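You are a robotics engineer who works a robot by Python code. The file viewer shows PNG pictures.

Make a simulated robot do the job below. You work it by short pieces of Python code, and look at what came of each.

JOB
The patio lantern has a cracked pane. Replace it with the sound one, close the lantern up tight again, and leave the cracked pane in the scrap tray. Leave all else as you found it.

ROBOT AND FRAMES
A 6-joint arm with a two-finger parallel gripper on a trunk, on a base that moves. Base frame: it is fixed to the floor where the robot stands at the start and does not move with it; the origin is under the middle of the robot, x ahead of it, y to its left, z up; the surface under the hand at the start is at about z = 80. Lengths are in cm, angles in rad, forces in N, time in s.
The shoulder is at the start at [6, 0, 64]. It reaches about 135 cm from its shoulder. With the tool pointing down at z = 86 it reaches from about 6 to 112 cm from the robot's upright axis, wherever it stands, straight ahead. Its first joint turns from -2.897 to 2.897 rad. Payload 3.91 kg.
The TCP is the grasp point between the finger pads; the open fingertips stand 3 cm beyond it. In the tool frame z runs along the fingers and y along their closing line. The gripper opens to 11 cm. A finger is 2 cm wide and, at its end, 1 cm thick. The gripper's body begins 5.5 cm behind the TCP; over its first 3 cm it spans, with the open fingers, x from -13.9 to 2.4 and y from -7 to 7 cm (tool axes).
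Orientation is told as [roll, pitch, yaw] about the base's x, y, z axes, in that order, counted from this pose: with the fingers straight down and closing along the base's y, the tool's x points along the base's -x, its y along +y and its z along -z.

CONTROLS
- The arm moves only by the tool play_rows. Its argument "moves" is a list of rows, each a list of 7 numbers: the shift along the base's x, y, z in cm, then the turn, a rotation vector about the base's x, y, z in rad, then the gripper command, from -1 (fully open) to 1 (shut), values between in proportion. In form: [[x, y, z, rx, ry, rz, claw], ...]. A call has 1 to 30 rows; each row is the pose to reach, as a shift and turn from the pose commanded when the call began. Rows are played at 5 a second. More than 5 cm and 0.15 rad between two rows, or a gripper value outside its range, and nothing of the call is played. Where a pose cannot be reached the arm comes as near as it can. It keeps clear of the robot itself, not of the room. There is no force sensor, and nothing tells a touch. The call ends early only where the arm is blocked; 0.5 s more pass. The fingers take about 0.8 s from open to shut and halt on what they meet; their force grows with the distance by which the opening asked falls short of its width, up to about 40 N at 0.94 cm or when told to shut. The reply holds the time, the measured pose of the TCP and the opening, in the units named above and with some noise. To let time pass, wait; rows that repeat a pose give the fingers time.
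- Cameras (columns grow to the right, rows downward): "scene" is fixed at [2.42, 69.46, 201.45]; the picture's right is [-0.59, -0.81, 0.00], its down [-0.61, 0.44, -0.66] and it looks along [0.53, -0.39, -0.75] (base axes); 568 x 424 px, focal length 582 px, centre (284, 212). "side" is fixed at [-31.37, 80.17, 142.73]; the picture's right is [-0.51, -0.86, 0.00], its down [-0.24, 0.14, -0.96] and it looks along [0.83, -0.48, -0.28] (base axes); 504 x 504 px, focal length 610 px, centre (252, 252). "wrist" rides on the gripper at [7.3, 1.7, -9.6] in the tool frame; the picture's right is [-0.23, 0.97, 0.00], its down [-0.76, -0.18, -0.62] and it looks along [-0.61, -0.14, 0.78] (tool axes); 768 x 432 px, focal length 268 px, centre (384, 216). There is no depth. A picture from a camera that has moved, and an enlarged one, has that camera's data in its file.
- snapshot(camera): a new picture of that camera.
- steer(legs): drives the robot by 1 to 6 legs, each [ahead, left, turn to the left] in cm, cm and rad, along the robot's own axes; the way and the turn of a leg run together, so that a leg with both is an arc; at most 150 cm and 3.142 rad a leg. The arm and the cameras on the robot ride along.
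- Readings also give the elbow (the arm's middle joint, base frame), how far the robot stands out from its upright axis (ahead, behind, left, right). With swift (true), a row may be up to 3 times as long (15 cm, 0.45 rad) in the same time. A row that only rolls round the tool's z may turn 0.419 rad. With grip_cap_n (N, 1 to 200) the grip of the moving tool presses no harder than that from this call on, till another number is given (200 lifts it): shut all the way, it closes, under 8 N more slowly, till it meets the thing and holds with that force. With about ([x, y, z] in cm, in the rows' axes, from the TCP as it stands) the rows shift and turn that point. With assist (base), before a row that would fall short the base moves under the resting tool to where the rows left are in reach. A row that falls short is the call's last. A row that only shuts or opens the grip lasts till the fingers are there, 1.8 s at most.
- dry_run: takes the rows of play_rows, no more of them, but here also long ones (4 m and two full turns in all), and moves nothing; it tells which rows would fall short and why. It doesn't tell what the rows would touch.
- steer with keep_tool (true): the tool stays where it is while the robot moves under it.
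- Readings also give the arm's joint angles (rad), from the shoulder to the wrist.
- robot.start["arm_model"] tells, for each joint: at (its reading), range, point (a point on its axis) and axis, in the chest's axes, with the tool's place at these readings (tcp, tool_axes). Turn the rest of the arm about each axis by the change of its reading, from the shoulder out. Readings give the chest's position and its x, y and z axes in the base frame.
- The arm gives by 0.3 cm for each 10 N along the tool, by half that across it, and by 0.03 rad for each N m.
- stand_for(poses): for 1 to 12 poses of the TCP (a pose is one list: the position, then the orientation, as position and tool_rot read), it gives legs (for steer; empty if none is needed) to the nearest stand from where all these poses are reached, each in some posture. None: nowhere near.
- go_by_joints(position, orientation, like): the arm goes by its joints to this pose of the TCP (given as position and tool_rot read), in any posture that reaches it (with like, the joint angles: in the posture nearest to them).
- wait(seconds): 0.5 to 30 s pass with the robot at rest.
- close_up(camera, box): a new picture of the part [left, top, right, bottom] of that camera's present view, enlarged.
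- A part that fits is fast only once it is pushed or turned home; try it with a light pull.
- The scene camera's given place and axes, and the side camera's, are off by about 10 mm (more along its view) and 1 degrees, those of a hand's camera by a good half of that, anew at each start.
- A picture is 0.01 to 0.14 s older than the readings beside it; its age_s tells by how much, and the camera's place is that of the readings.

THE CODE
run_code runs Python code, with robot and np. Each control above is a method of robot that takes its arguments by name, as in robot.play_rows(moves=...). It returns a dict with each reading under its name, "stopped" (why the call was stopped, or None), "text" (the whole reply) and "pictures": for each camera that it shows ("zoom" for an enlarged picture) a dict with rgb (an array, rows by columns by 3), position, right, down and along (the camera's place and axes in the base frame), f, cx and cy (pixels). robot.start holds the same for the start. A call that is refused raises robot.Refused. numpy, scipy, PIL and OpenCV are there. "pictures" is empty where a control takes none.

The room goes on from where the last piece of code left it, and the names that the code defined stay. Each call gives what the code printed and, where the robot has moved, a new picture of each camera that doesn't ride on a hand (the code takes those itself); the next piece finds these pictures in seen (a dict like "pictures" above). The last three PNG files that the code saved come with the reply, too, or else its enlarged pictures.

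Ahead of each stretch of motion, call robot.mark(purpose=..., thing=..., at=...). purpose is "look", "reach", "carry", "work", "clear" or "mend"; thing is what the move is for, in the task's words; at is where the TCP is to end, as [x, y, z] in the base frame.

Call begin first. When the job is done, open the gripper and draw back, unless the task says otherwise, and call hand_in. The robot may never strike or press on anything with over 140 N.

Request:
begin()

```text
The code runs in /workdir/runs/start0.
time: 0.0
position: [63.87, -29.21, 119.08]
tool_rot: [0.001, 0.002, 0.0]
gripper_width: 10.99
joint angles: [0.468, 0.133, 0.0, 1.194, 0.0, 1.813, -0.468]
elbow: [16.97, -5.57, 122.29]
robot x, y, heading: [0.33, -0.0, -0.005]
stands out: [78.0, 30.5, 30.5, 36.2]
chest position: [6.15, -0.08, 63.87]
chest axes: [[1.0, 0.0, -0.0033], [0.0, 1.0, 0.0012], [0.0033, -0.0012, 1.0]]
at 0 s; pictures: scene, side
```

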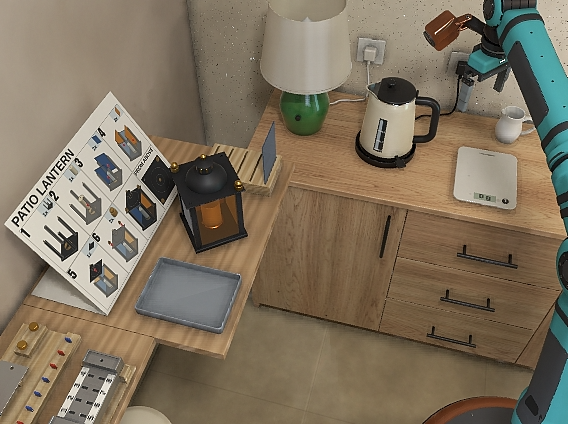

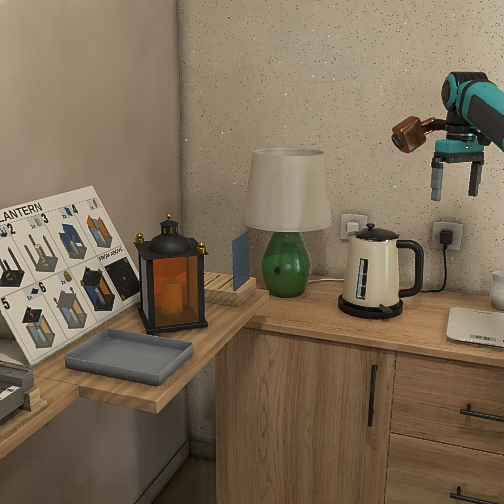

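```python
print(robot.start.keys()); print(robot.start['arm_model'])
from PIL import Image
def save(p,n): Image.fromarray(p['rgb']).save(n)
r=robot.close_up(camera='scene',box=[0,80,190,325]); print(r['text']); save(r['pictures']['zoom'],'a.png')
r=robot.close_up(camera='scene',box=[155,110,295,260]); save(r['pictures']['zoom'],'b.png')
r=robot.close_up(camera='side',box=[120,200,270,345]); save(r['pictures']['zoom'],'c.png')
```

```text
dict_keys(['stopped', 'text', 'time', 'position', 'tool_rot', 'gripper_width', 'joint angles', 'elbow', 'robot x, y, heading', 'stands out', 'chest position', 'chest axes', 'pictures', 'arm_model'])
{'at': [0.46845, 0.13177, 0.0, 1.19381, 0.00087, 1.81375, -0.46827], 'range': [[-2.86234, 2.86234], [-1.46608, 2.05949], [0.0, 0.0], [0.03491, 2.56563], [-2.86234, 2.86234], [-2.00713, 2.00713], [-3.00197, 3.00197]], 'point': [[-0.16, 0.06, -14.93], [-0.21, 0.08, 0.07], [1.82, -0.96, 17.71], [10.64, -5.44, 58.27], [24.76, -12.6, 67.06], [56.94, -28.89, 76.22], [56.98, -28.9, 69.22]], 'axis': [[0.0033, -0.0012, -1.0], [0.4515, 0.8922, 0.0004], [0.0, 0.0, 0.0], [0.4515, 0.8922, 0.0004], [0.8648, -0.4378, 0.2461], [0.4514, 0.8923, 0.0013], [0.0056, -0.0014, -1.0]], 'slides': [False, False, False, False, False, False, False], 'tcp': [57.06, -28.91, 55.72], 'tool_axes': [[-1.0, 0.0, -0.0056], [0.0, 1.0, -0.0014], [0.0056, -0.0014, -1.0]]}
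1.73 times; it has an f, cx and cy of its own
at 0 s; pictures: a.png, b.png, c.png
```

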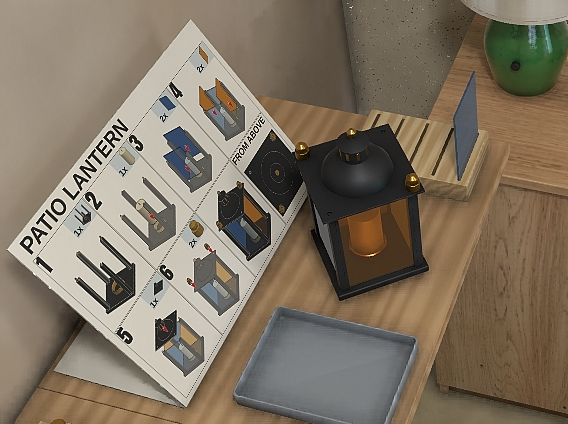

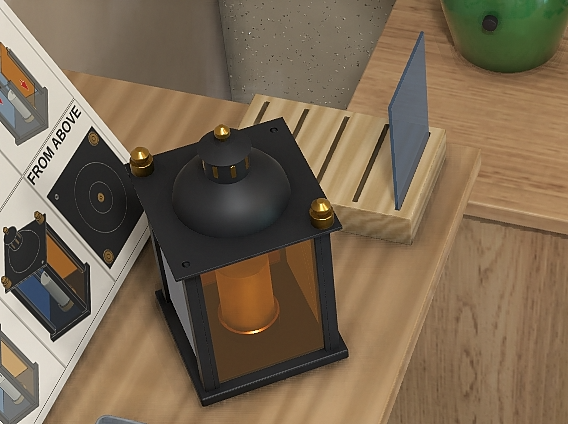

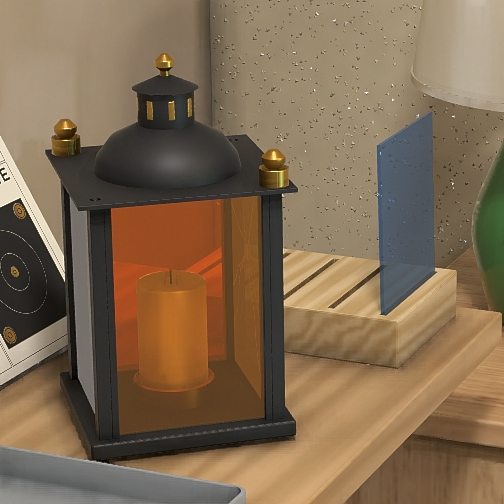

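```python
r=robot.close_up(camera='side',box=[0,180,150,330]);  save(r['pictures']['zoom'],'a.png')
r=robot.close_up(camera='scene',box=[60,180,180,320]); save(r['pictures']['zoom'],'b.png')
r=robot.close_up(camera='scene',box=[90,100,190,220]); save(r['pictures']['zoom'],'c.png')
```

```text
at 0 s; pictures: a.png, b.png, c.png
```

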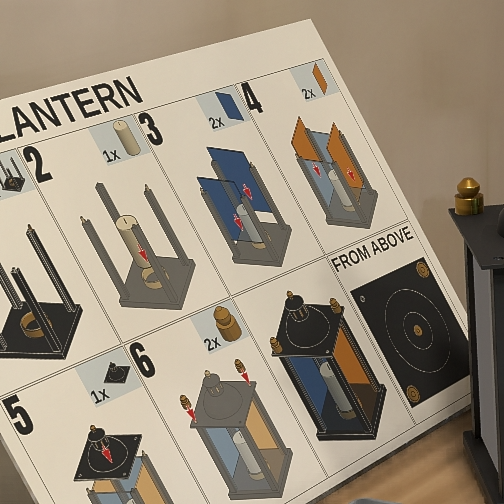

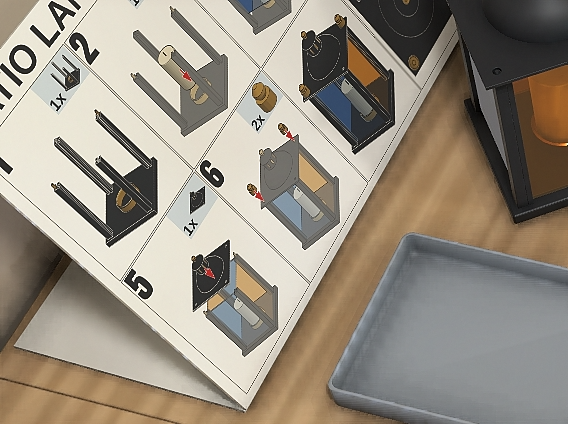

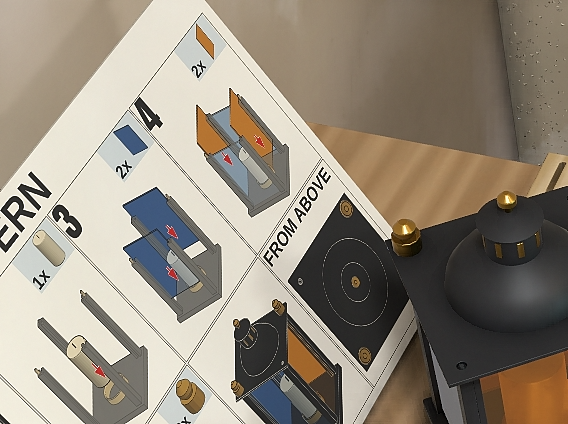

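```python
r=robot.snapshot(camera='wrist');  save(r['pictures']['wrist'],'a.png'); print({k:v for k,v in r['pictures']['wrist'].items() if k!='rgb'})
r=robot.close_up(camera='side',box=[130,240,220,335]); save(r['pictures']['zoom'],'b.png')
r=robot.close_up(camera='scene',box=[0,300,160,424]); save(r['pictures']['zoom'],'c.png')
```

```text
{'position': array([ 56.57, -27.53, 128.77]), 'right': array([2.286e-01, 9.735e-01, 3.000e-04]), 'down': array([ 0.7624, -0.1792,  0.6218]), 'along': array([ 0.6054, -0.1419, -0.7832]), 'f': 267.7, 'cx': 384.0, 'cy': 216.0, 'age_s': 0.047}
at 0 s; pictures: a.png, b.png, c.png
```

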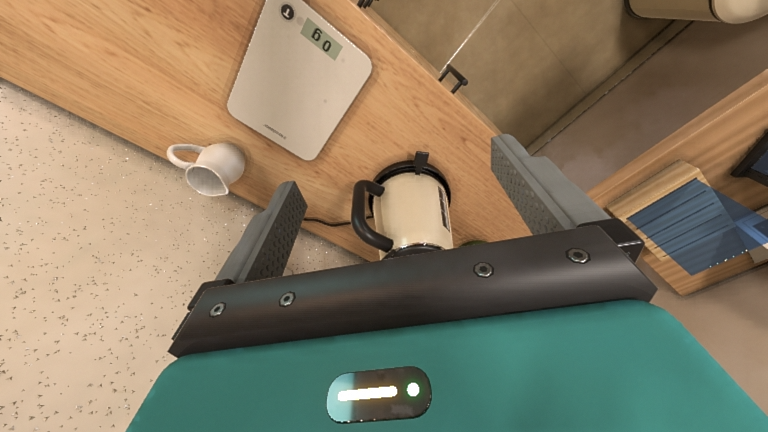

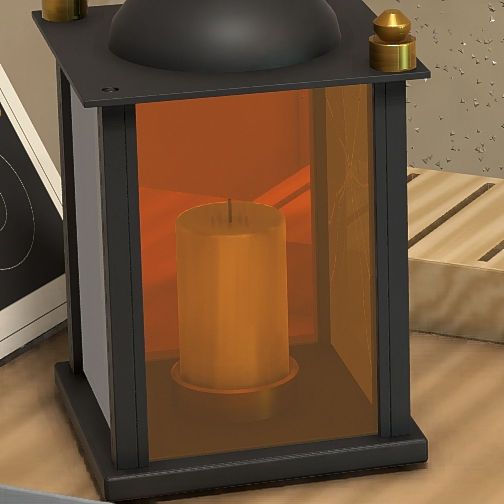

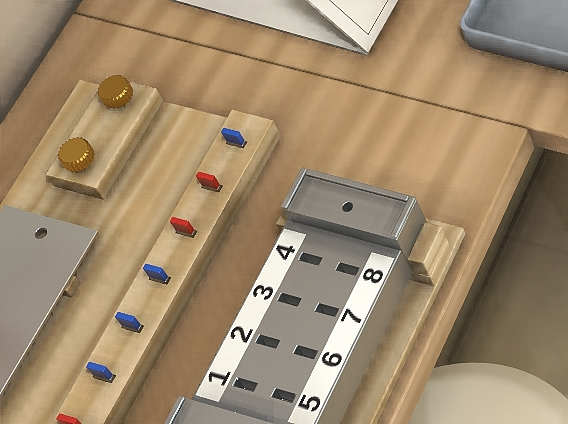

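```python
r=robot.close_up(camera='side',box=[35,260,105,330]);  save(r['pictures']['zoom'],'a.png')
r=robot.close_up(camera='side',box=[130,208,214,268]); save(r['pictures']['zoom'],'b.png')
r=robot.close_up(camera='scene',box=[160,135,255,206]); save(r['pictures']['zoom'],'c.png')
for c in ['scene','side']: print({k:v for k,v in robot.start['pictures'][c].items() if k!='rgb'})
```

```text
{'position': array([  2.42,  69.46, 201.45]), 'right': array([-0.5884, -0.8086,  0.    ]), 'down': array([-0.6076,  0.4421, -0.6598]), 'along': array([ 0.5335, -0.3882, -0.7514]), 'f': 582.5, 'cx': 284.0, 'cy': 212.0, 'age_s': 0.043}
{'position': array([-31.37,  80.17, 142.73]), 'right': array([-0.505 , -0.8631,  0.    ]), 'down': array([-0.2428,  0.1421, -0.9596]), 'along': array([ 0.8282, -0.4846, -0.2813]), 'f': 609.6, 'cx': 252.0, 'cy': 252.0, 'age_s': 0.04}
at 0 s; pictures: a.png, b.png, c.png
```

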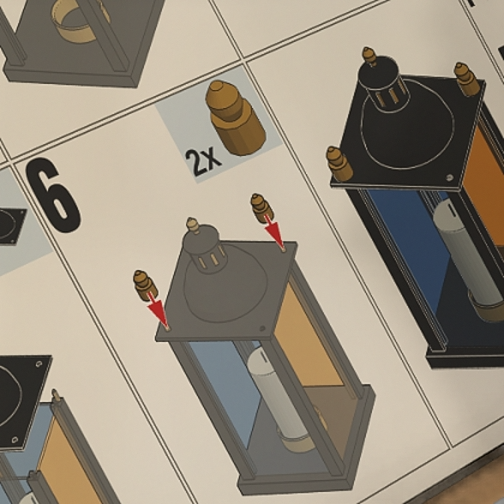

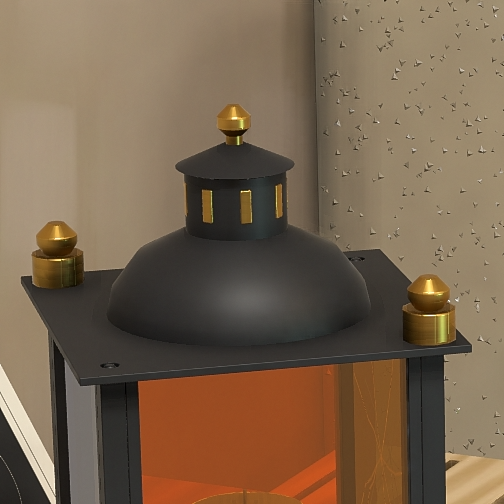

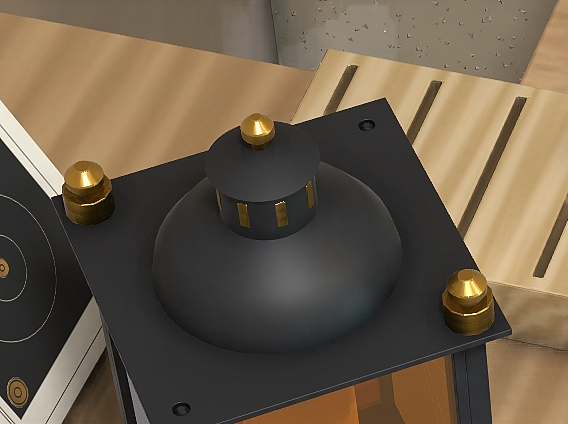

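```python
np.set_printoptions(precision=2,suppress=True)
def ray(p,uv):
    d=p['along']+p['right']*(uv[0]-p['cx'])/p['f']+p['down']*(uv[1]-p['cy'])/p['f']
    return np.array(p['position'],float), d/np.linalg.norm(d)
def tri(*obs):
    A=np.zeros((3,3));b=np.zeros(3);R=[]
    for p,uv in obs:
        o,d=ray(p,uv);M=np.eye(3)-np.outer(d,d);A+=M;b+=M@o;R.append((o,M))
    X=np.linalg.solve(A,b);return X,[round(float(np.linalg.norm(M@(X-o))),2) for o,M in R]
def onz(p,uv,z):
    o,d=ray(p,uv);return o+d*(z-o[2])/d[2]
def proj(p,X):
    v=np.array(X)-p['position'];z=v@p['along'];return np.array([p['cx']+p['f']*(v@p['right'])/z,p['cy']+p['f']*(v@p['down'])/z])
def zoom(c,box,n=None):
    p=robot.close_up(camera=c,box=list(box))['pictures']['zoom']
    if n: save(p,n)
    return p
S0=robot.start['pictures']['scene'];D0=robot.start['pictures']['side']
zs=zoom('scene',[160,135,255,206]); zd=zoom('side',[130,208,214,268])
for n,a,b in [('finial',(257,117),(234,104)),('nutL top',(85,165),(56,222)),('nutR top',(467,273),(429,275)),('hole near',(181,409),(110,365)),('hole far',(366,125),(356,259)),('cornerR',(511,332),(471,348)),('cornerL',(51,198),(22,277)),('cornerFar',(385,98),(381,250))]:
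    print(n,*tri((zs,a),(zd,b)))
zs2=zoom('scene',[155,110,295,260]); zd2=zoom('side',[120,200,270,345])
for n,a,b in [('pane top far',(422,32),(432,113)),('pane top near',(390,108),(378,145)),('pane bot near',(396,209),(382,313)),('pane bot far',(429,133),(435,277)),('base R top',(348,350),(296,424)),('base near top',(201,396),(95,447)),('table corner',(478,148),(502,312)),('rack near top',(419,217),(399,319)),('rack near bottom',(412,243),(398,366))]:
    print(n,*tri((zs2,a),(zd2,b)))
for n,a,b in [('tray1',(160,258),(110,329)),('tray2',(241,276),(193,343)),('tray3',(221,326),(158,375)),('tray4',(135,307),(65,357)),('tabcorner',(224,354),(156,404)),('sheet top',(110,92),(93,186)),('sheet bottom',(107,316),(33,367))]:
    print(n,*tri((S0,a),(D0,b)))
```

```text
finial [ 89.11  29.5  113.61] [0.94, 0.94]
nutL top [ 95.99  33.87 108.23] [1.07, 1.07]
nutR top [ 82.55  24.98 108.13] [0.95, 0.95]
hole near [ 84.76  36.3  105.9 ] [0.95, 0.95]
hole far [ 93.89  22.63 105.76] [1.01, 1.01]
cornerR [ 81.07  24.11 105.66] [0.94, 0.94]
cornerL [ 97.5   34.86 105.85] [1.01, 1.01]
cornerFar [ 94.84  21.13 105.7 ] [1.0, 1.0]
pane top far [ 98.31   4.15 104.35] [1.01, 1.01]
pane top near [ 91.42  12.49 104.61] [1.06, 1.06]
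pane bot near [91.41 12.27 91.93] [1.08, 1.08]
pane bot far [98.74  3.44 91.02] [1.19, 1.19]
base R top [81.93 24.02 89.21] [1.05, 1.05]
base near top [85.05 37.   89.23] [0.99, 0.99]
table corner [96.88 -1.37 87.8 ] [1.02, 1.02]
rack near top [89.32 11.59 92.08] [1.46, 1.46]
rack near bottom [89.93 11.69 88.21] [1.17, 1.17]
tray1 [86.81 45.15 90.67] [0.69, 0.69]
tray2 [71.24 32.78 90.82] [0.95, 0.95]
tray3 [63.15 43.42 90.22] [1.07, 1.07]
tray4 [78.09 56.39 90.67] [1.04, 1.04]
tabcorner [58.52 45.81 87.34] [1.06, 1.06]
sheet top [118.99  37.26 115.65] [0.97, 0.97]
sheet bottom [80.88 62.08 88.77] [0.88, 0.88]
at 0 s; pictures: 015_zoom.png, 016_zoom.png, 017_zoom.png
```

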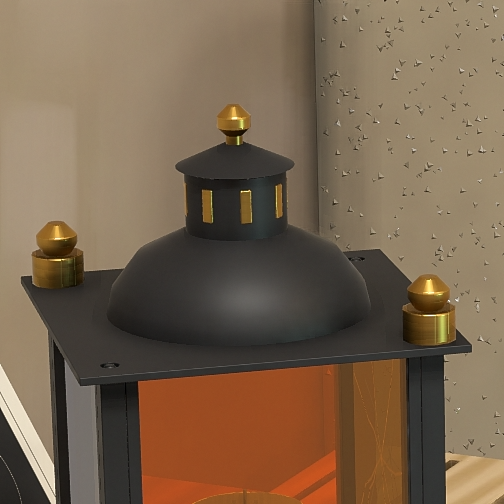

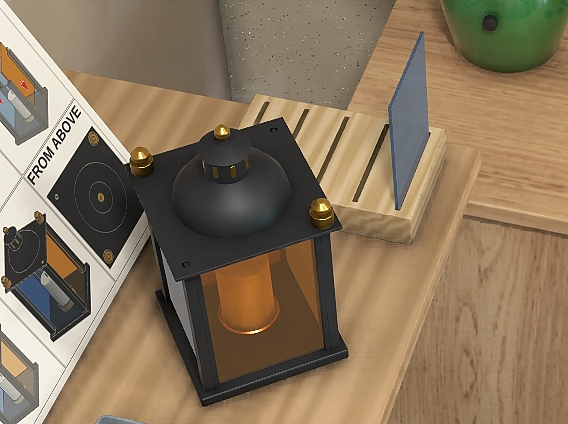

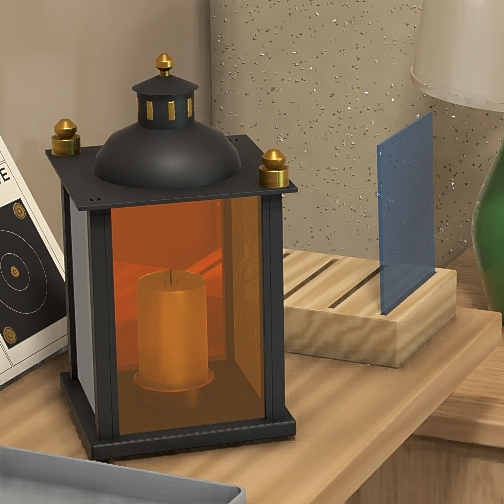

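```python
for uv in [(288,185),(400,203),(560,229)]: print('cab',onz(S0,uv,80))
for uv in [(258,305),(380,332),(530,366),(145,410),(425,422),(500,398)]: print('floor',onz(S0,uv,0))
for uv in [(224,356),(158,336),(120,424),(28,297),(0,330),(145,135),(200,141),(290,160)]: print('tab',onz(S0,uv,87.7))
zoom('side',[0,225,70,295],'a.png');zoom('side',[380,60,504,210],'b.png');zoom('side',[0,295,70,365],'c.png')
```

```text
cab [96.37 -0.34 80.  ]
cab [ 72.18 -21.65  80.  ]
cab [ 39.77 -50.06  80.  ]
floor [111.23   3.26  -0.  ]
floor [ 73.11 -28.25   0.  ]
floor [ 29.48 -63.88   0.  ]
floor [98.92 60.17  0.  ]
floor [ 37.45 -16.99   0.  ]
floor [ 27.82 -45.05   0.  ]
tab [57.63 45.13 87.7 ]
tab [70.2  54.26 87.7 ]
tab [57.26 69.5  87.7 ]
tab [96.81 73.71 87.7 ]
tab [92.04 81.75 87.7 ]
tab [131.59  26.01  87.7 ]
tab [119.8   14.28  87.7 ]
tab [97.97 -2.16 87.7 ]
at 0 s; pictures: a.png, b.png, c.png
```

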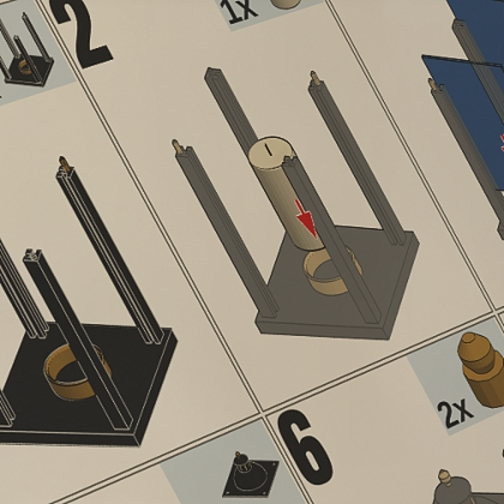

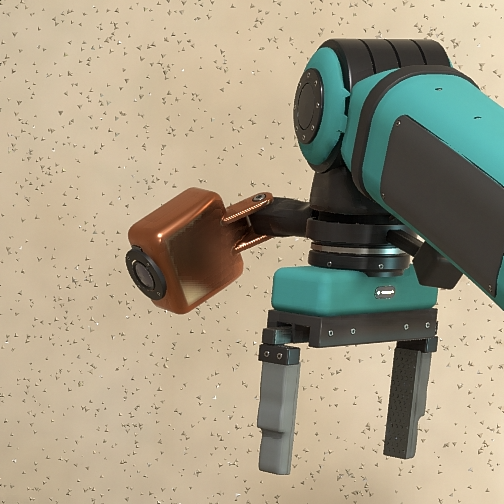

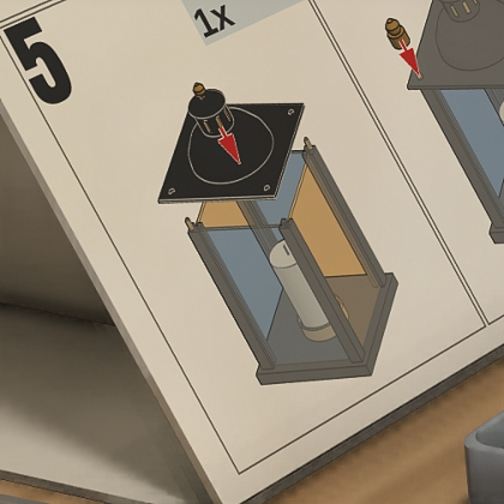

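```python
import cv2
def ortho(p,z,x0,x1,y0,y1,s=10,grid=10):
    # picture: up = +x, left = +y
    xs=np.arange(x1,x0,-1/s);ys=np.arange(y1,y0,-1/s)
    X,Y=np.meshgrid(xs,ys,indexing='ij');V=np.stack([X,Y,np.full_like(X,z)],-1)-p['position']
    d=V@p['along'];u=p['cx']+p['f']*(V@p['right'])/d;v=p['cy']+p['f']*(V@p['down'])/d
    im=cv2.remap(p['rgb'],(u-.5).astype('f4'),(v-.5).astype('f4'),cv2.INTER_CUBIC)
    if grid:
        for x in np.arange(np.ceil(x0/grid)*grid,x1,grid):
            r=int(round((x1-x)*s));cv2.line(im,(0,r),(im.shape[1],r),(0,255,0),1);cv2.putText(im,'%g'%x,(2,r-2),0,.45,(255,255,0),1)
        for y in np.arange(np.ceil(y0/grid)*grid,y1,grid):
            c=int(round((y1-y)*s));cv2.line(im,(c,0),(c,im.shape[0]),(0,255,0),1);cv2.putText(im,'%g'%y,(c+2,12),0,.45,(255,255,0),1)
    return im
z=zoom('scene',[0,80,440,408])
Image.fromarray(ortho(S0,87.7,45,135,-30,85,9)).save('a.png')
Image.fromarray(ortho(S0,80,30,130,-80,20,8)).save('b.png')
```

```text
at 0 s; pictures: a.png, b.png
```

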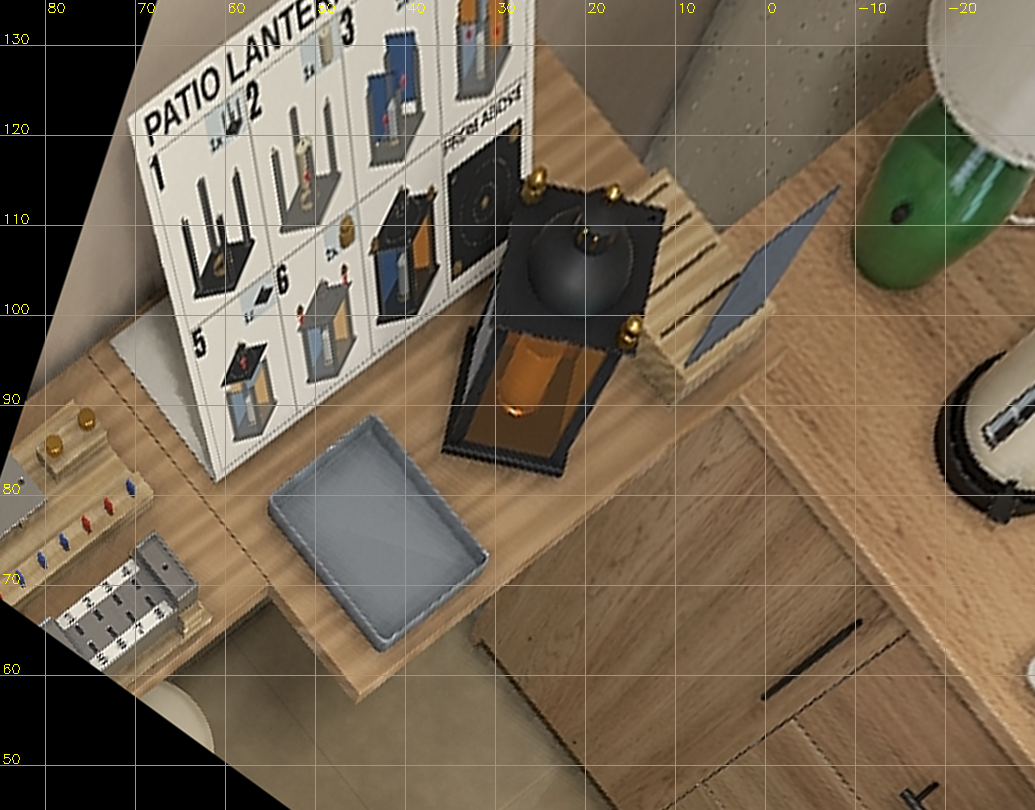

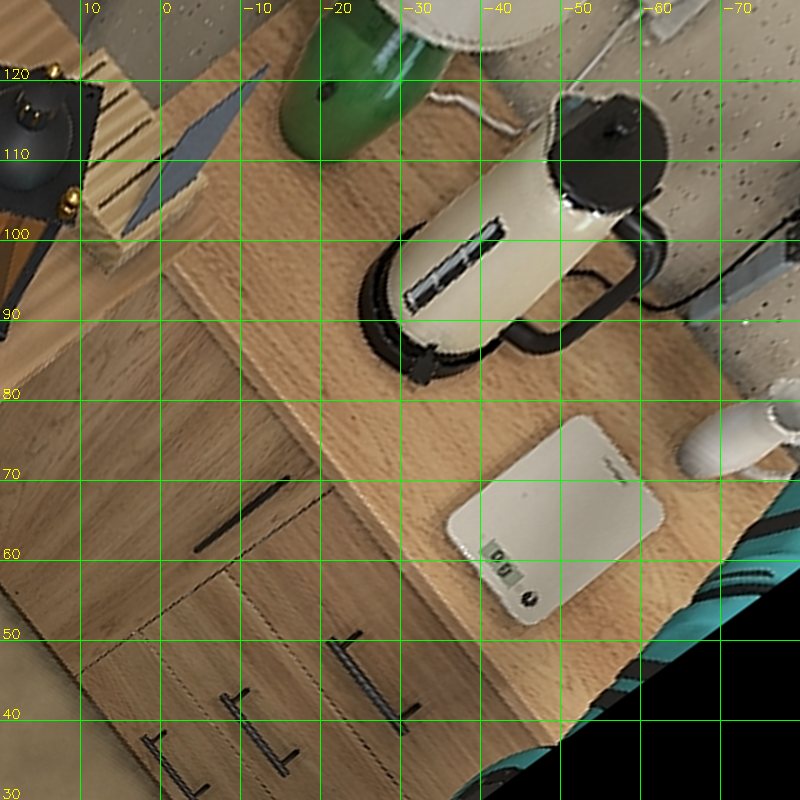

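```python
print('kettle knob',*tri((S0,(396,82)),(D0,(372,224))))
print('shade top c',*tri((S0,(308,-4)),(D0,(289,151))))
print('shade bot c',*tri((S0,(307,65)),(D0,(288,224))))
print('lamp foot',*tri((S0,(302,119)),(D0,(286,290))))
print('brown',*tri((S0,(442,30)),(D0,(409,133))))
from scipy.spatial.transform import Rotation as Ro
AM=robot.start['arm_model']
R0=np.diag([-1.,1,-1])
def Rtool(rpy): return Ro.from_euler('xyz',rpy).as_matrix()@R0
def fk(q):
    T=np.eye(4);pts=[]
    for i in range(7):
        a=np.array(AM['axis'][i],float);p=np.array(AM['point'][i],float)
        pts.append(T[:3,:3]@p+T[:3,3])
        if np.linalg.norm(a)<.5: continue
        R=Ro.from_rotvec(a/np.linalg.norm(a)*(q[i]-AM['at'][i])).as_matrix()
        M=np.eye(4);M[:3,:3]=R;M[:3,3]=p-R@p;T=T@M
    return T[:3,:3]@np.array(AM['tcp'])+T[:3,3], T[:3,:3]@np.array(AM['tool_axes']).T, pts
from scipy.optimize import least_squares
def ik(P,R,base,q0=None):
    Rb=Ro.from_euler('z',base[2]).as_matrix();c=np.array([base[0],base[1],63.9])+Rb@[5.85,0,0]
    Pl=Rb.T@(np.array(P)-c);Rl=Rb.T@R;idx=[0,1,3,4,5,6];q=np.array(AM['at'] if q0 is None else q0,float)
    def f(x):
        q[idx]=x;p,r,_=fk(q);return np.r_[p-Pl,30*Ro.from_matrix(r@Rl.T).as_rotvec()]
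    rg=np.array(AM['range'])[idx];s=least_squares(f,q[idx],bounds=(rg[:,0],rg[:,1]));q[idx]=s.x
    return q.copy(),np.linalg.norm(s.fun),Rb@fk(q)[2][3]+c
base=(21,3,.55)
for n,P,rpy in [('nutR',(82.5,25,109),(0,0,0)),('nutL',(96,34,114),(0,0,0)),('lift',(88,24,126),(0,0,-.21)),('counter',(93,-14,88),(0,0,0)),('spare',(95,8,122),(0,0,-.88)),('tray',(68,39,93),(1.3,0,-.88)),('tray2',(68,39,93),(-1.3,0,2.26))]:
    print(n,*ik(P,Rtool(rpy),base), Rtool(rpy)[:,2])
```

```text
kettle knob [ 93.89 -33.85 102.68] [1.64, 1.64]
shade top c [119.58 -22.33 120.84] [1.27, 1.27]
shade bot c [119.59 -22.62  98.55] [1.44, 1.44]
lamp foot [121.46 -23.17  76.26] [1.13, 1.13]
brown [ 77.47 -28.33 129.2 ] [0.94, 0.94]
nutR [0.23 0.01 0.   1.53 0.   1.6  0.32] 2.469213334339936e-14 [ 30.75   7.71 123.2 ] [ 0.  0. -1.]
nutL [0.17 0.32 0.   1.05 0.   1.78 0.38] 1.4940414537430448e-10 [ 47.09  14.54 118.81] [ 0.  0. -1.]
lift [0.27 0.2  0.   0.98 0.   1.96 0.49] 1.255468649900583e-12 [ 41.15  10.47 121.23] [ 0.  0. -1.]
counter [ 0.84  0.21  0.    1.68 -0.    1.26 -0.29] 2.6490198208889307e-10 [ 41.73   1.18 121.04] [ 0.  0. -1.]
spare [ 0.52  0.25  0.    0.99 -0.    1.9   0.91] 5.437459437718323e-11 [ 44.78   6.54 120.31] [ 0.  0. -1.]
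tray [-0.1  -0.35  0.    2.43 -0.18 -0.24  1.74] 4.833218171893226e-13 [ 12.82  -3.64 121.19] [ 0.74  0.61 -0.27]
tray2 [-0.1  -0.35  0.    2.43 -0.17 -0.24 -1.41] 4.8559886031808707e-14 [ 12.82  -3.65 121.19] [ 0.74  0.61 -0.27]
at 0 s; pictures: none, as the robot has not moved
```

```python
robot.mark(purpose='reach',thing='lantern nut',at=[89,14,119])
r=robot.steer(legs=[[20.5,-3,0.58]]);print(r['text'])
LOG=[]
def state(r): return np.array(r['position']),np.array(r['tool_rot'])
def wshot(n=None):
    r=robot.snapshot(camera='wrist');p=r['pictures']['wrist']
    if n: save(p,n)
    return r,p
r1,w1=wshot('a.png');print(r1.keys());print(r1['text'])
```

```text
time: 2.1
position: [89.43, 13.65, 119.24]
tool_rot: [0.001, 0.001, 0.584]
gripper_width: 10.99
joint angles: [0.469, 0.131, 0.0, 1.194, 0.0, 1.815, -0.469]
elbow: [37.26, 7.46, 122.08]
robot x, y, heading: [20.35, 3.04, 0.58]
stands out: [77.8, 30.5, 30.5, 36.3]
chest position: [25.32, 6.44, 64.02]
chest axes: [[0.8341, 0.5516, -0.003], [-0.5516, 0.8341, 0.0012], [0.0032, 0.0007, 1.0]]
dict_keys(['stopped', 'text', 'taken', 'pictures'])
taken
at 2 s; pictures: scene, side, a.png
```

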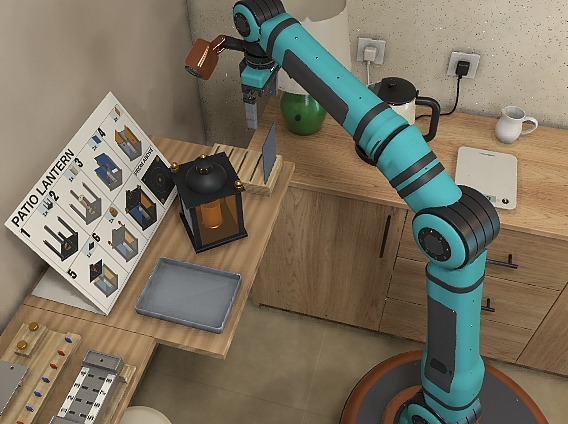

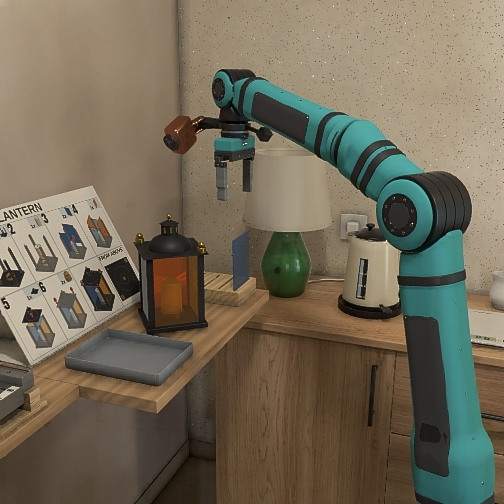

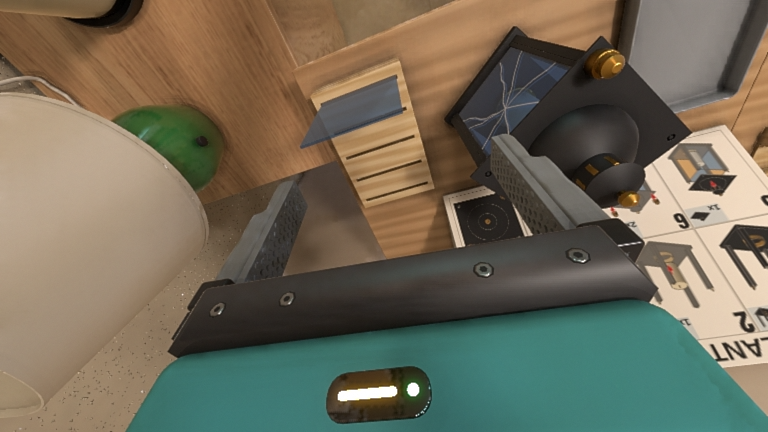

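```python
print({k:v for k,v in w1.items() if k!='rgb'})
V1a=zoom('wrist',[440,15,696,215],'a.png');V1b=zoom('wrist',[285,50,445,215],'b.png');V1c=zoom('wrist',[470,120,598,220],'c.png')
for p in (V1a,V1b,V1c): print({k:v for k,v in p.items() if k!='rgb'},p['rgb'].shape)
```

```text
{'position': array([ 82.38,  11.25, 128.73]), 'right': array([-0.35,  0.94,  0.  ]), 'down': array([0.73, 0.27, 0.62]), 'along': array([ 0.58,  0.22, -0.78]), 'f': 267.7, 'cx': 384.0, 'cy': 216.0, 'age_s': 0.047}
{'position': array([ 82.38,  11.25, 128.73]), 'right': array([-0.35,  0.94,  0.  ]), 'down': array([0.73, 0.27, 0.62]), 'along': array([ 0.58,  0.22, -0.78]), 'f': 578.1, 'cx': -13.4, 'cy': 434.2, 'age_s': 0.047} (432, 768, 3)
{'position': array([ 82.38,  11.25, 128.73]), 'right': array([-0.35,  0.94,  0.  ]), 'down': array([0.73, 0.27, 0.62]), 'along': array([ 0.58,  0.22, -0.78]), 'f': 700.8, 'cx': 433.7, 'cy': 434.6, 'age_s': 0.047} (432, 768, 3)
{'position': array([ 82.38,  11.25, 128.73]), 'right': array([-0.35,  0.94,  0.  ]), 'down': array([0.73, 0.27, 0.62]), 'along': array([ 0.58,  0.22, -0.78]), 'f': 1156.3, 'cx': -264.0, 'cy': 414.7, 'age_s': 0.047} (432, 768, 3)
at 2 s; pictures: a.png, b.png, c.png
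```

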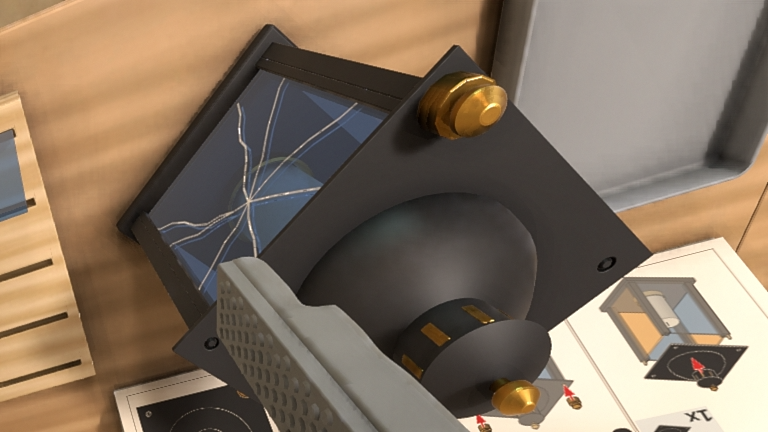

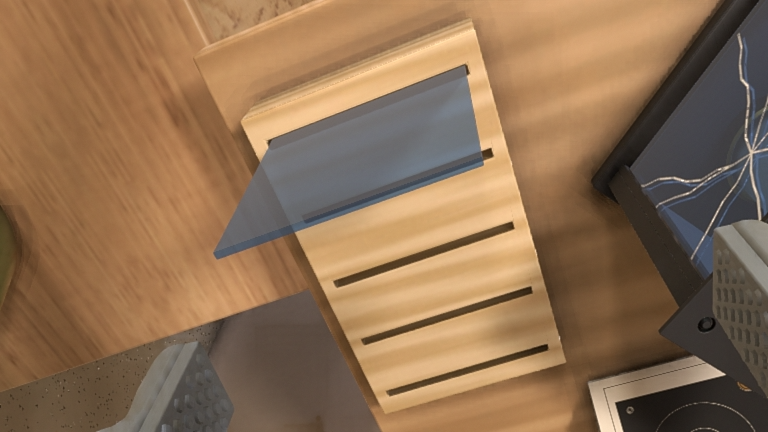

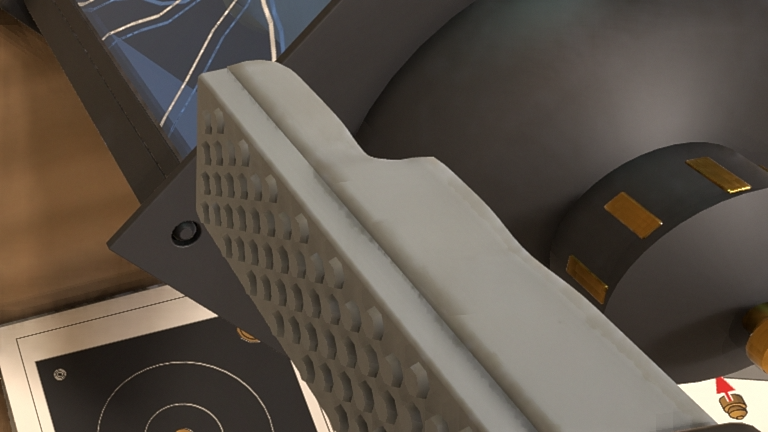

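```python
np.set_printoptions(precision=3,suppress=True)
CM=np.array([7.3,1.7,-9.6])
def camR(p): return np.stack([p['right'],p['down'],p['along']],1)
w0=dict(position=np.array([56.57,-27.53,128.77]),right=np.array([.2286,.9735,.0003]),down=np.array([.7624,-.1792,.6218]),along=np.array([.6054,-.1419,-.7832]))
P1,rp1=state(r)
for P,rp,w in [(np.array([63.87,-29.21,119.08]),[.001,.002,0],w0),(P1,rp1,w1)]:
    Rt=Rtool(rp);print(Rt.T@(w['position']-P),'\n',Rt.T@camR(w))
F1d=zoom('side',[195,125,279,209],'a.png');F1s=zoom('scene',[215,60,310,135],'b.png')
V1d=zoom('wrist',[230,150,358,222],'c.png')
for n,a in [('nutR',(490,112)),]: print(onz(V1a,a,108.15))
for a in [(606,265),(211,343),(456,45),(652,253),(173,349)]: print(onz(V1a,a,105.8))
```

```text
[ 7.319  1.69  -9.674] 
 [[-0.229 -0.761 -0.607]
 [ 0.974 -0.179 -0.143]
 [ 0.    -0.624  0.782]]
[ 7.214  1.894 -9.481] 
 [[-0.227 -0.761 -0.608]
 [ 0.974 -0.177 -0.142]
 [ 0.001 -0.624  0.781]]
[ 80.071  27.323 108.15 ]
[ 82.326  38.406 105.8  ]
[ 91.081  25.26  105.8  ]
[ 78.73   26.428 105.8  ]
[ 81.321  39.666 105.8  ]
[ 91.944  23.82  105.8  ]
at 2 s; pictures: a.png, b.png, c.png
```

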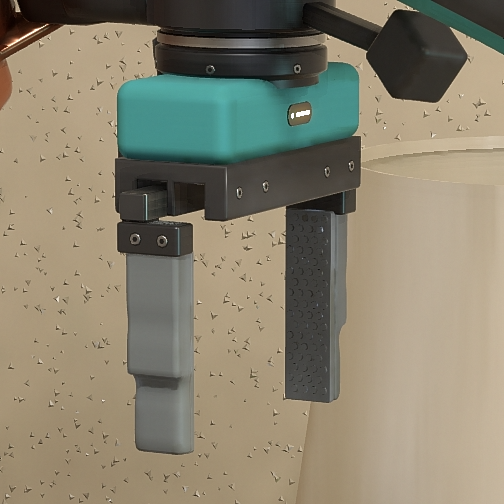

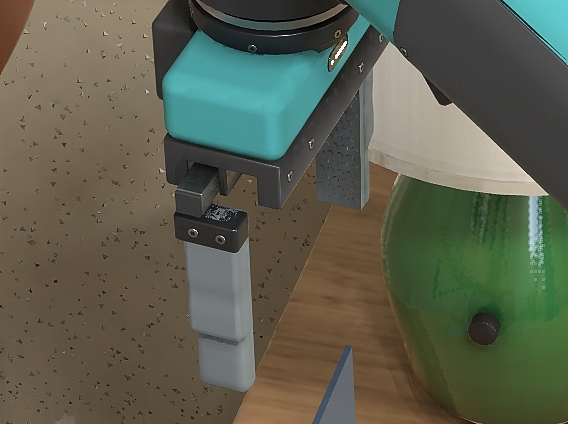

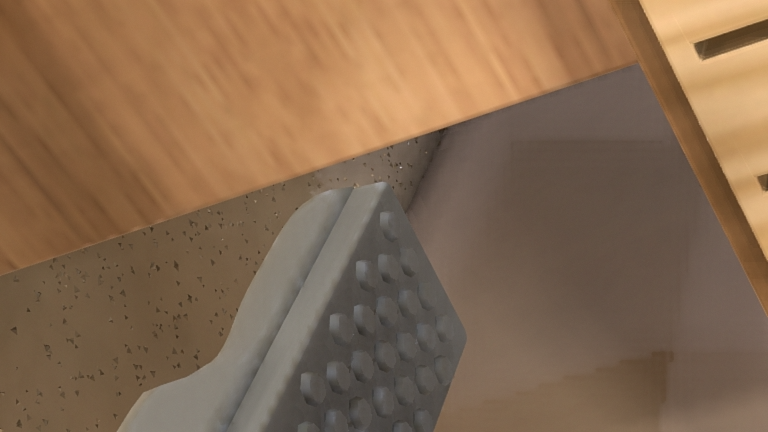

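```python
# nominal mount
al=np.array([-7.3,-1.7,9.6]);al/=np.linalg.norm(al)
rt=np.array([-1.7,7.3,0]);rt/=np.linalg.norm(rt)
print(rt,np.cross(al,rt),al)
RM=Ro.from_matrix(np.array([[-0.2275,-0.7605,-0.608],[0.9738,-0.1777,-0.142],[0,-0.6243,0.7812]])).as_matrix()
def toolof(p):
    Rt=Ro.from_matrix(camR(p)).as_matrix()@RM.T;return p['position']-Rt@CM,Rt
for w in (w0,w1):
    P,R=toolof(w);print(P,Ro.from_matrix(R@R0).as_euler('xyz'))
OBS=[] # (camname, pic, uv, point name or ('tool',xyz,wristpic), sigma px)
def light(p): return {k:v for k,v in p.items() if k!='rgb'}
def ob(cam,p,**kw):
    for n,uv in kw.items(): OBS.append((cam,light(p),np.array(uv,float),n))
ob('scene',zs,fin=(257,117),nutL=(85,165),nutR=(467,273),hN=(181,409),hF=(366,125),cR=(511,331),cL=(51,198),cF=(385,98))
ob('side',zd,fin=(234,104),nutL=(56,222),nutR=(429,275),hN=(110,365),hF=(356,259),cR=(471,347),cL=(22,276),cF=(381,250),cN=(78,379))
ob('scene',zs2,pF=(422,32),pN=(390,108),bR=(348,350),bN=(201,396),tab=(478,148),cN=(175,281))
ob('side',zd2,pF=(432,113),pN=(378,145),bR=(296,424),bN=(95,447),tab=(502,312))
ob('wrist',V1a,nutR=(490,112),hN=(606,265),hF=(211,343),cR=(457,45),cN=(652,253),cF=(173,349),bR=(270,24))
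ob('wrist',V1b,pF=(216,254),pN=(483,161),tab=(195,56))
TOBS=[] # features fixed to the tool
def tob(cam,p,w,X,uv): TOBS.append((cam,light(p),toolof(w),np.array(X,float),np.array(uv,float)))
tob('wrist',V1c,w1,(1,5.5,3),(198,73));tob('wrist',V1c,w1,(-1,5.5,3),(197,219))
tob('wrist',V1d,w1,(1,-5.5,3),(386,181));tob('wrist',V1d,w1,(-1,-5.5,3),(467,339))
tob('side',F1d,w1,(1,-5.5,3),(331,402));tob('side',F1d,w1,(-1,-5.5,3),(285,399));tob('side',F1d,w1,(0,6.5,3),(158,453))
tob('scene',F1s,w1,(1,-5.5,3),(361,210));tob('scene',F1s,w1,(-1,-5.5,3),(316,199));tob('scene',F1s,w1,(0,6.5,3),(223,389))
z0=dict(light(D0));k=3.36;z0.update(f=D0['f']*k,cx=(252-354)*k,cy=(252-60)*k)
tob('side',z0,w0,(1,-5.5,3),(408,459));tob('side',z0,w0,(-1,-5.5,3),(383,453));tob('side',z0,w0,(0,6.5,3),(271,473))
CAL={c:np.zeros(6) for c in('scene','side','wrist')}
def fix(cam,p,cal=None):
    c=(CAL if cal is None else cal)[cam];R=Ro.from_matrix(camR(p)).as_matrix();q=dict(p)
    q['position']=p['position']+R@c[:3];R=R@Ro.from_rotvec(c[3:]).as_matrix()
    q['right'],q['down'],q['along']=R.T;return q
PT={}
def BA(verbose=True):
    names=sorted({o[3] for o in OBS if sum(1 for b in OBS if b[3]==o[3])>1})
    x0=np.r_[np.concatenate([CAL[c] for c in CAL]),np.concatenate([tri(*[(fix(o[0],o[1]),o[2]) for o in OBS if o[3]==n])[0] for n in names])]
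    O=[o for o in OBS if o[3] in names]
    def f(x,raw=False):
        cal={c:x[6*i:6*i+6] for i,c in enumerate(CAL)};X=dict(zip(names,x[18:].reshape(-1,3)));res=[];rw=[]
        for c,p,uv,n in O:
            q=fix(c,p,cal);d=(X[n]-q['position'])@q['along'];e=(proj(q,X[n])-uv)*d/p['f'];rw.append((c,n,e))
            res+=list(e/np.hypot(1.5*d/p['f'],.002*d if c=='wrist' else .02))
        for c,p,(P,R),Xt,uv in TOBS:
            q=fix(c,p,cal);Xw=P+R@Xt;d=(Xw-q['position'])@q['along'];e=(proj(q,Xw)-uv)*d/p['f'];rw.append((c,tuple(Xt),e));res+=list(e/(.04 if c=='wrist' else .12))
        for c in cal: res+=list(cal[c]/(np.array([1,1,1.5,.017,.017,.017])*(.55 if c=='wrist' else 1)))
        return rw if raw else np.array(res)
    s=least_squares(f,x0,loss='soft_l1',f_scale=2)
    for i,c in enumerate(CAL): CAL[c]=s.x[6*i:6*i+6]
    PT.update(dict(zip(names,s.x[18:].reshape(-1,3))))
    if verbose:
        print(CAL,'cost',s.cost)
        for n in names: print(n,PT[n])
        for c,n,e in f(s.x,True):
            if np.linalg.norm(e)>.08: print('  res',c,n,e)
BA()
```

```text
[-0.227  0.974  0.   ] [-0.768 -0.179 -0.615] [-0.599 -0.14   0.788]
[ 63.838 -29.228 119.145] [ 0.001  0.003 -0.001]
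[ 89.395  13.854 119.12 ] [0.    0.001 0.584]
{'scene': array([-0.606, -0.158,  0.126, -0.014, -0.005, -0.011]), 'side': array([ 0.432,  0.449,  0.483,  0.006, -0.002, -0.011]), 'wrist': array([-0.409,  0.317, -0.721,  0.   , -0.   ,  0.005])} cost 8.851778461510243
bN [82.108 38.643 90.681]
bR [78.995 26.134 90.883]
cF [ 91.891  23.34  106.719]
cL [ 94.485  36.686 106.776]
cN [ 81.385  39.348 106.621]
cR [ 78.7    26.025 106.631]
fin [ 86.634  31.323 114.25 ]
hF [ 91.019  24.762 106.741]
hN [ 82.333  37.888 106.684]
nutL [ 93.159  35.675 109.014]
nutR [ 80.091  26.898 109.015]
pF [ 94.975   7.134 105.703]
pN [ 88.66   14.916 105.715]
tab [93.077  2.005 89.973]
  res scene pN [-0.092 -0.041]
  res scene bN [ 0.091 -0.021]
  res scene tab [0.083 0.028]
  res side tab [-0.103 -0.007]
  res side (np.float64(-1.0), np.float64(-5.5), np.float64(3.0)) [0.096 0.072]
  res side (np.float64(0.0), np.float64(6.5), np.float64(3.0)) [-0.023 -0.088]
at 2 s; pictures: none, as the robot has not moved
```

```python
CMD=dict(P=toolof(w1)[0].copy(),R=Ro.from_euler('z',0.584).as_matrix()@R0,w=11.0,yaw=0.584)
def G(w): return float(np.clip(1-2*w/11,-1,1))
def Ryaw(y): return Ro.from_euler('z',y).as_matrix()@R0
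LAST={}
def play(poses,**kw):
    # poses: list of (P,R,w), absolute
    out=None
    for i in range(0,len(poses),30):
        ch=poses[i:i+30];rows=[];prev=np.zeros(3)
        for P,R,w in ch:
            rv=Ro.from_matrix(R@CMD['R'].T).as_rotvec();a=np.linalg.norm(rv)
            if a>1e-6:
                alt=[rv*(a+k*2*np.pi)/a for k in(-1,0,1)];rv=min(alt,key=lambda v:np.linalg.norm(v-prev))
            prev=rv;rows.append([*map(float,P-CMD['P']),*map(float,rv),G(w)])
        out=robot.play_rows(moves=rows,**kw)
        CMD.update(P=np.array(ch[-1][0],float),R=ch[-1][1],w=ch[-1][2])
        LAST['r']=out
        if out['stopped']: print('STOPPED',out['stopped'],out['text']);break
    print('t',out['time'],'pos',out['position'],'rot',out['tool_rot'],'w',out['gripper_width'],'q',out['joint angles'],'| cmd',CMD['P'])
    return out
def seg(A,P=None,yaw=None,w=None,v=3.0,om=.13,n=None,ease=True):
    P0,y0,w0_=A;P=P0 if P is None else np.array(P,float);yaw=y0 if yaw is None else yaw;w=w0_ if w is None else w
    k=1.3 if ease else 1
    if n is None: n=int(max(1,np.ceil(k*max(np.linalg.norm(P-P0)/v,abs(yaw-y0)/om))))
    L=[]
    for i in range(1,n+1):
        t=i/n;s=(.4*t+.6*t*t*(3-2*t)) if ease else t
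        L.append((P0+(P-P0)*s,y0+(yaw-y0)*s,w0_+(w-w0_)*s))
    return L
def here(): return (CMD['P'].copy(),CMD['yaw'],CMD['w'])
def run(L,**kw):
    out=play([(P,Ryaw(y),w) for P,y,w in L],**kw);CMD['yaw']=L[-1][1];return out
def go(P=None,yaw=None,w=None,v=3.0,om=.14,n=None,**kw): return run(seg(here(),P,yaw,w,v,om,n),**kw)
def look(n=None):
    p=robot.snapshot(camera='wrist')['pictures']['wrist']
    if n: save(p,n)
    P,R=toolof(p);print('cam-derived tool',P,Ro.from_matrix(R@R0).as_euler('xyz'));return p
robot.mark(purpose='reach',thing='near lantern nut',at=[80.1,26.9,110])
go([82.5,23.5,118],-0.6,5.5)
w2=look('a.png')
```

```text
t 5.4 pos [82.62, 23.49, 118.07] rot [-0.001, 0.005, -0.6] w 5.5 q [0.293, 0.038, 0.0, 1.323, 0.003, 1.78, 0.89] | cmd [ 82.5  23.5 118. ]
cam-derived tool [ 82.52   23.588 118.056] [-0.     0.007 -0.599]
at 5 s; pictures: scene, side, a.png
```

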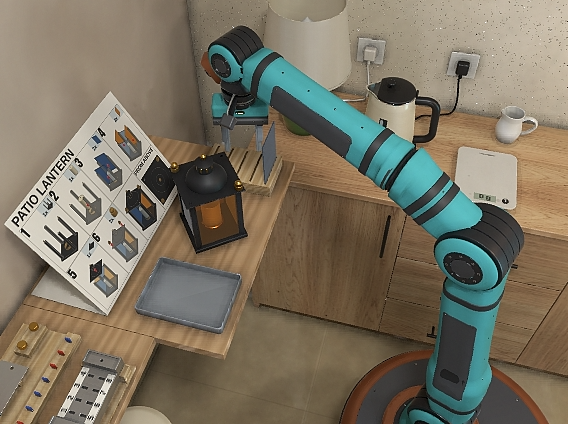

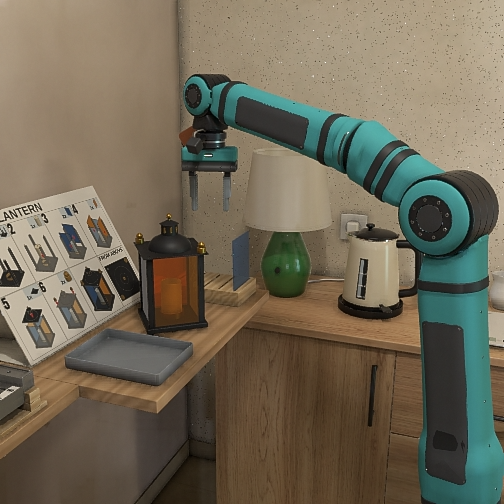

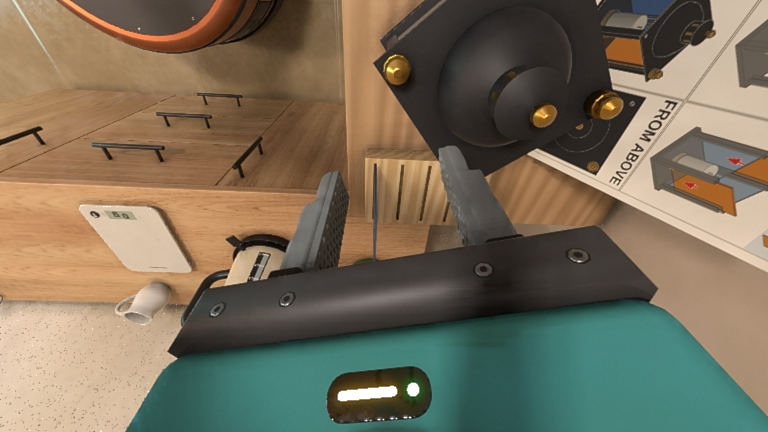

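```python
V2a=zoom('wrist',[350,25,478,97],'a.png');V2b=zoom('wrist',[515,75,643,147],'b.png');V2c=zoom('wrist',[315,135,485,270],'c.png')
for p in (V2a,V2b,V2c):
    print(p['position'],{n:proj(fix('wrist',p),X).round() for n,X in PT.items() if (abs(proj(fix('wrist',p),X)-[384,216])<[384,216]).all()})
```

```text
[ 77.51  29.07 127.71] {'bR': array([179.,  99.]), 'cR': array([139., 228.]), 'nutR': array([282., 296.])}
[ 77.51  29.07 127.71] {'cL': array([612., 172.]), 'fin': array([203., 261.]), 'nutL': array([608., 214.])}
[ 77.51  29.07 127.71] {'cF': array([571., 181.]), 'hF': array([591., 133.]), 'pN': array([307., 265.]), 'tab': array([223., 264.])}
at 5 s; pictures: a.png, b.png, c.png
```

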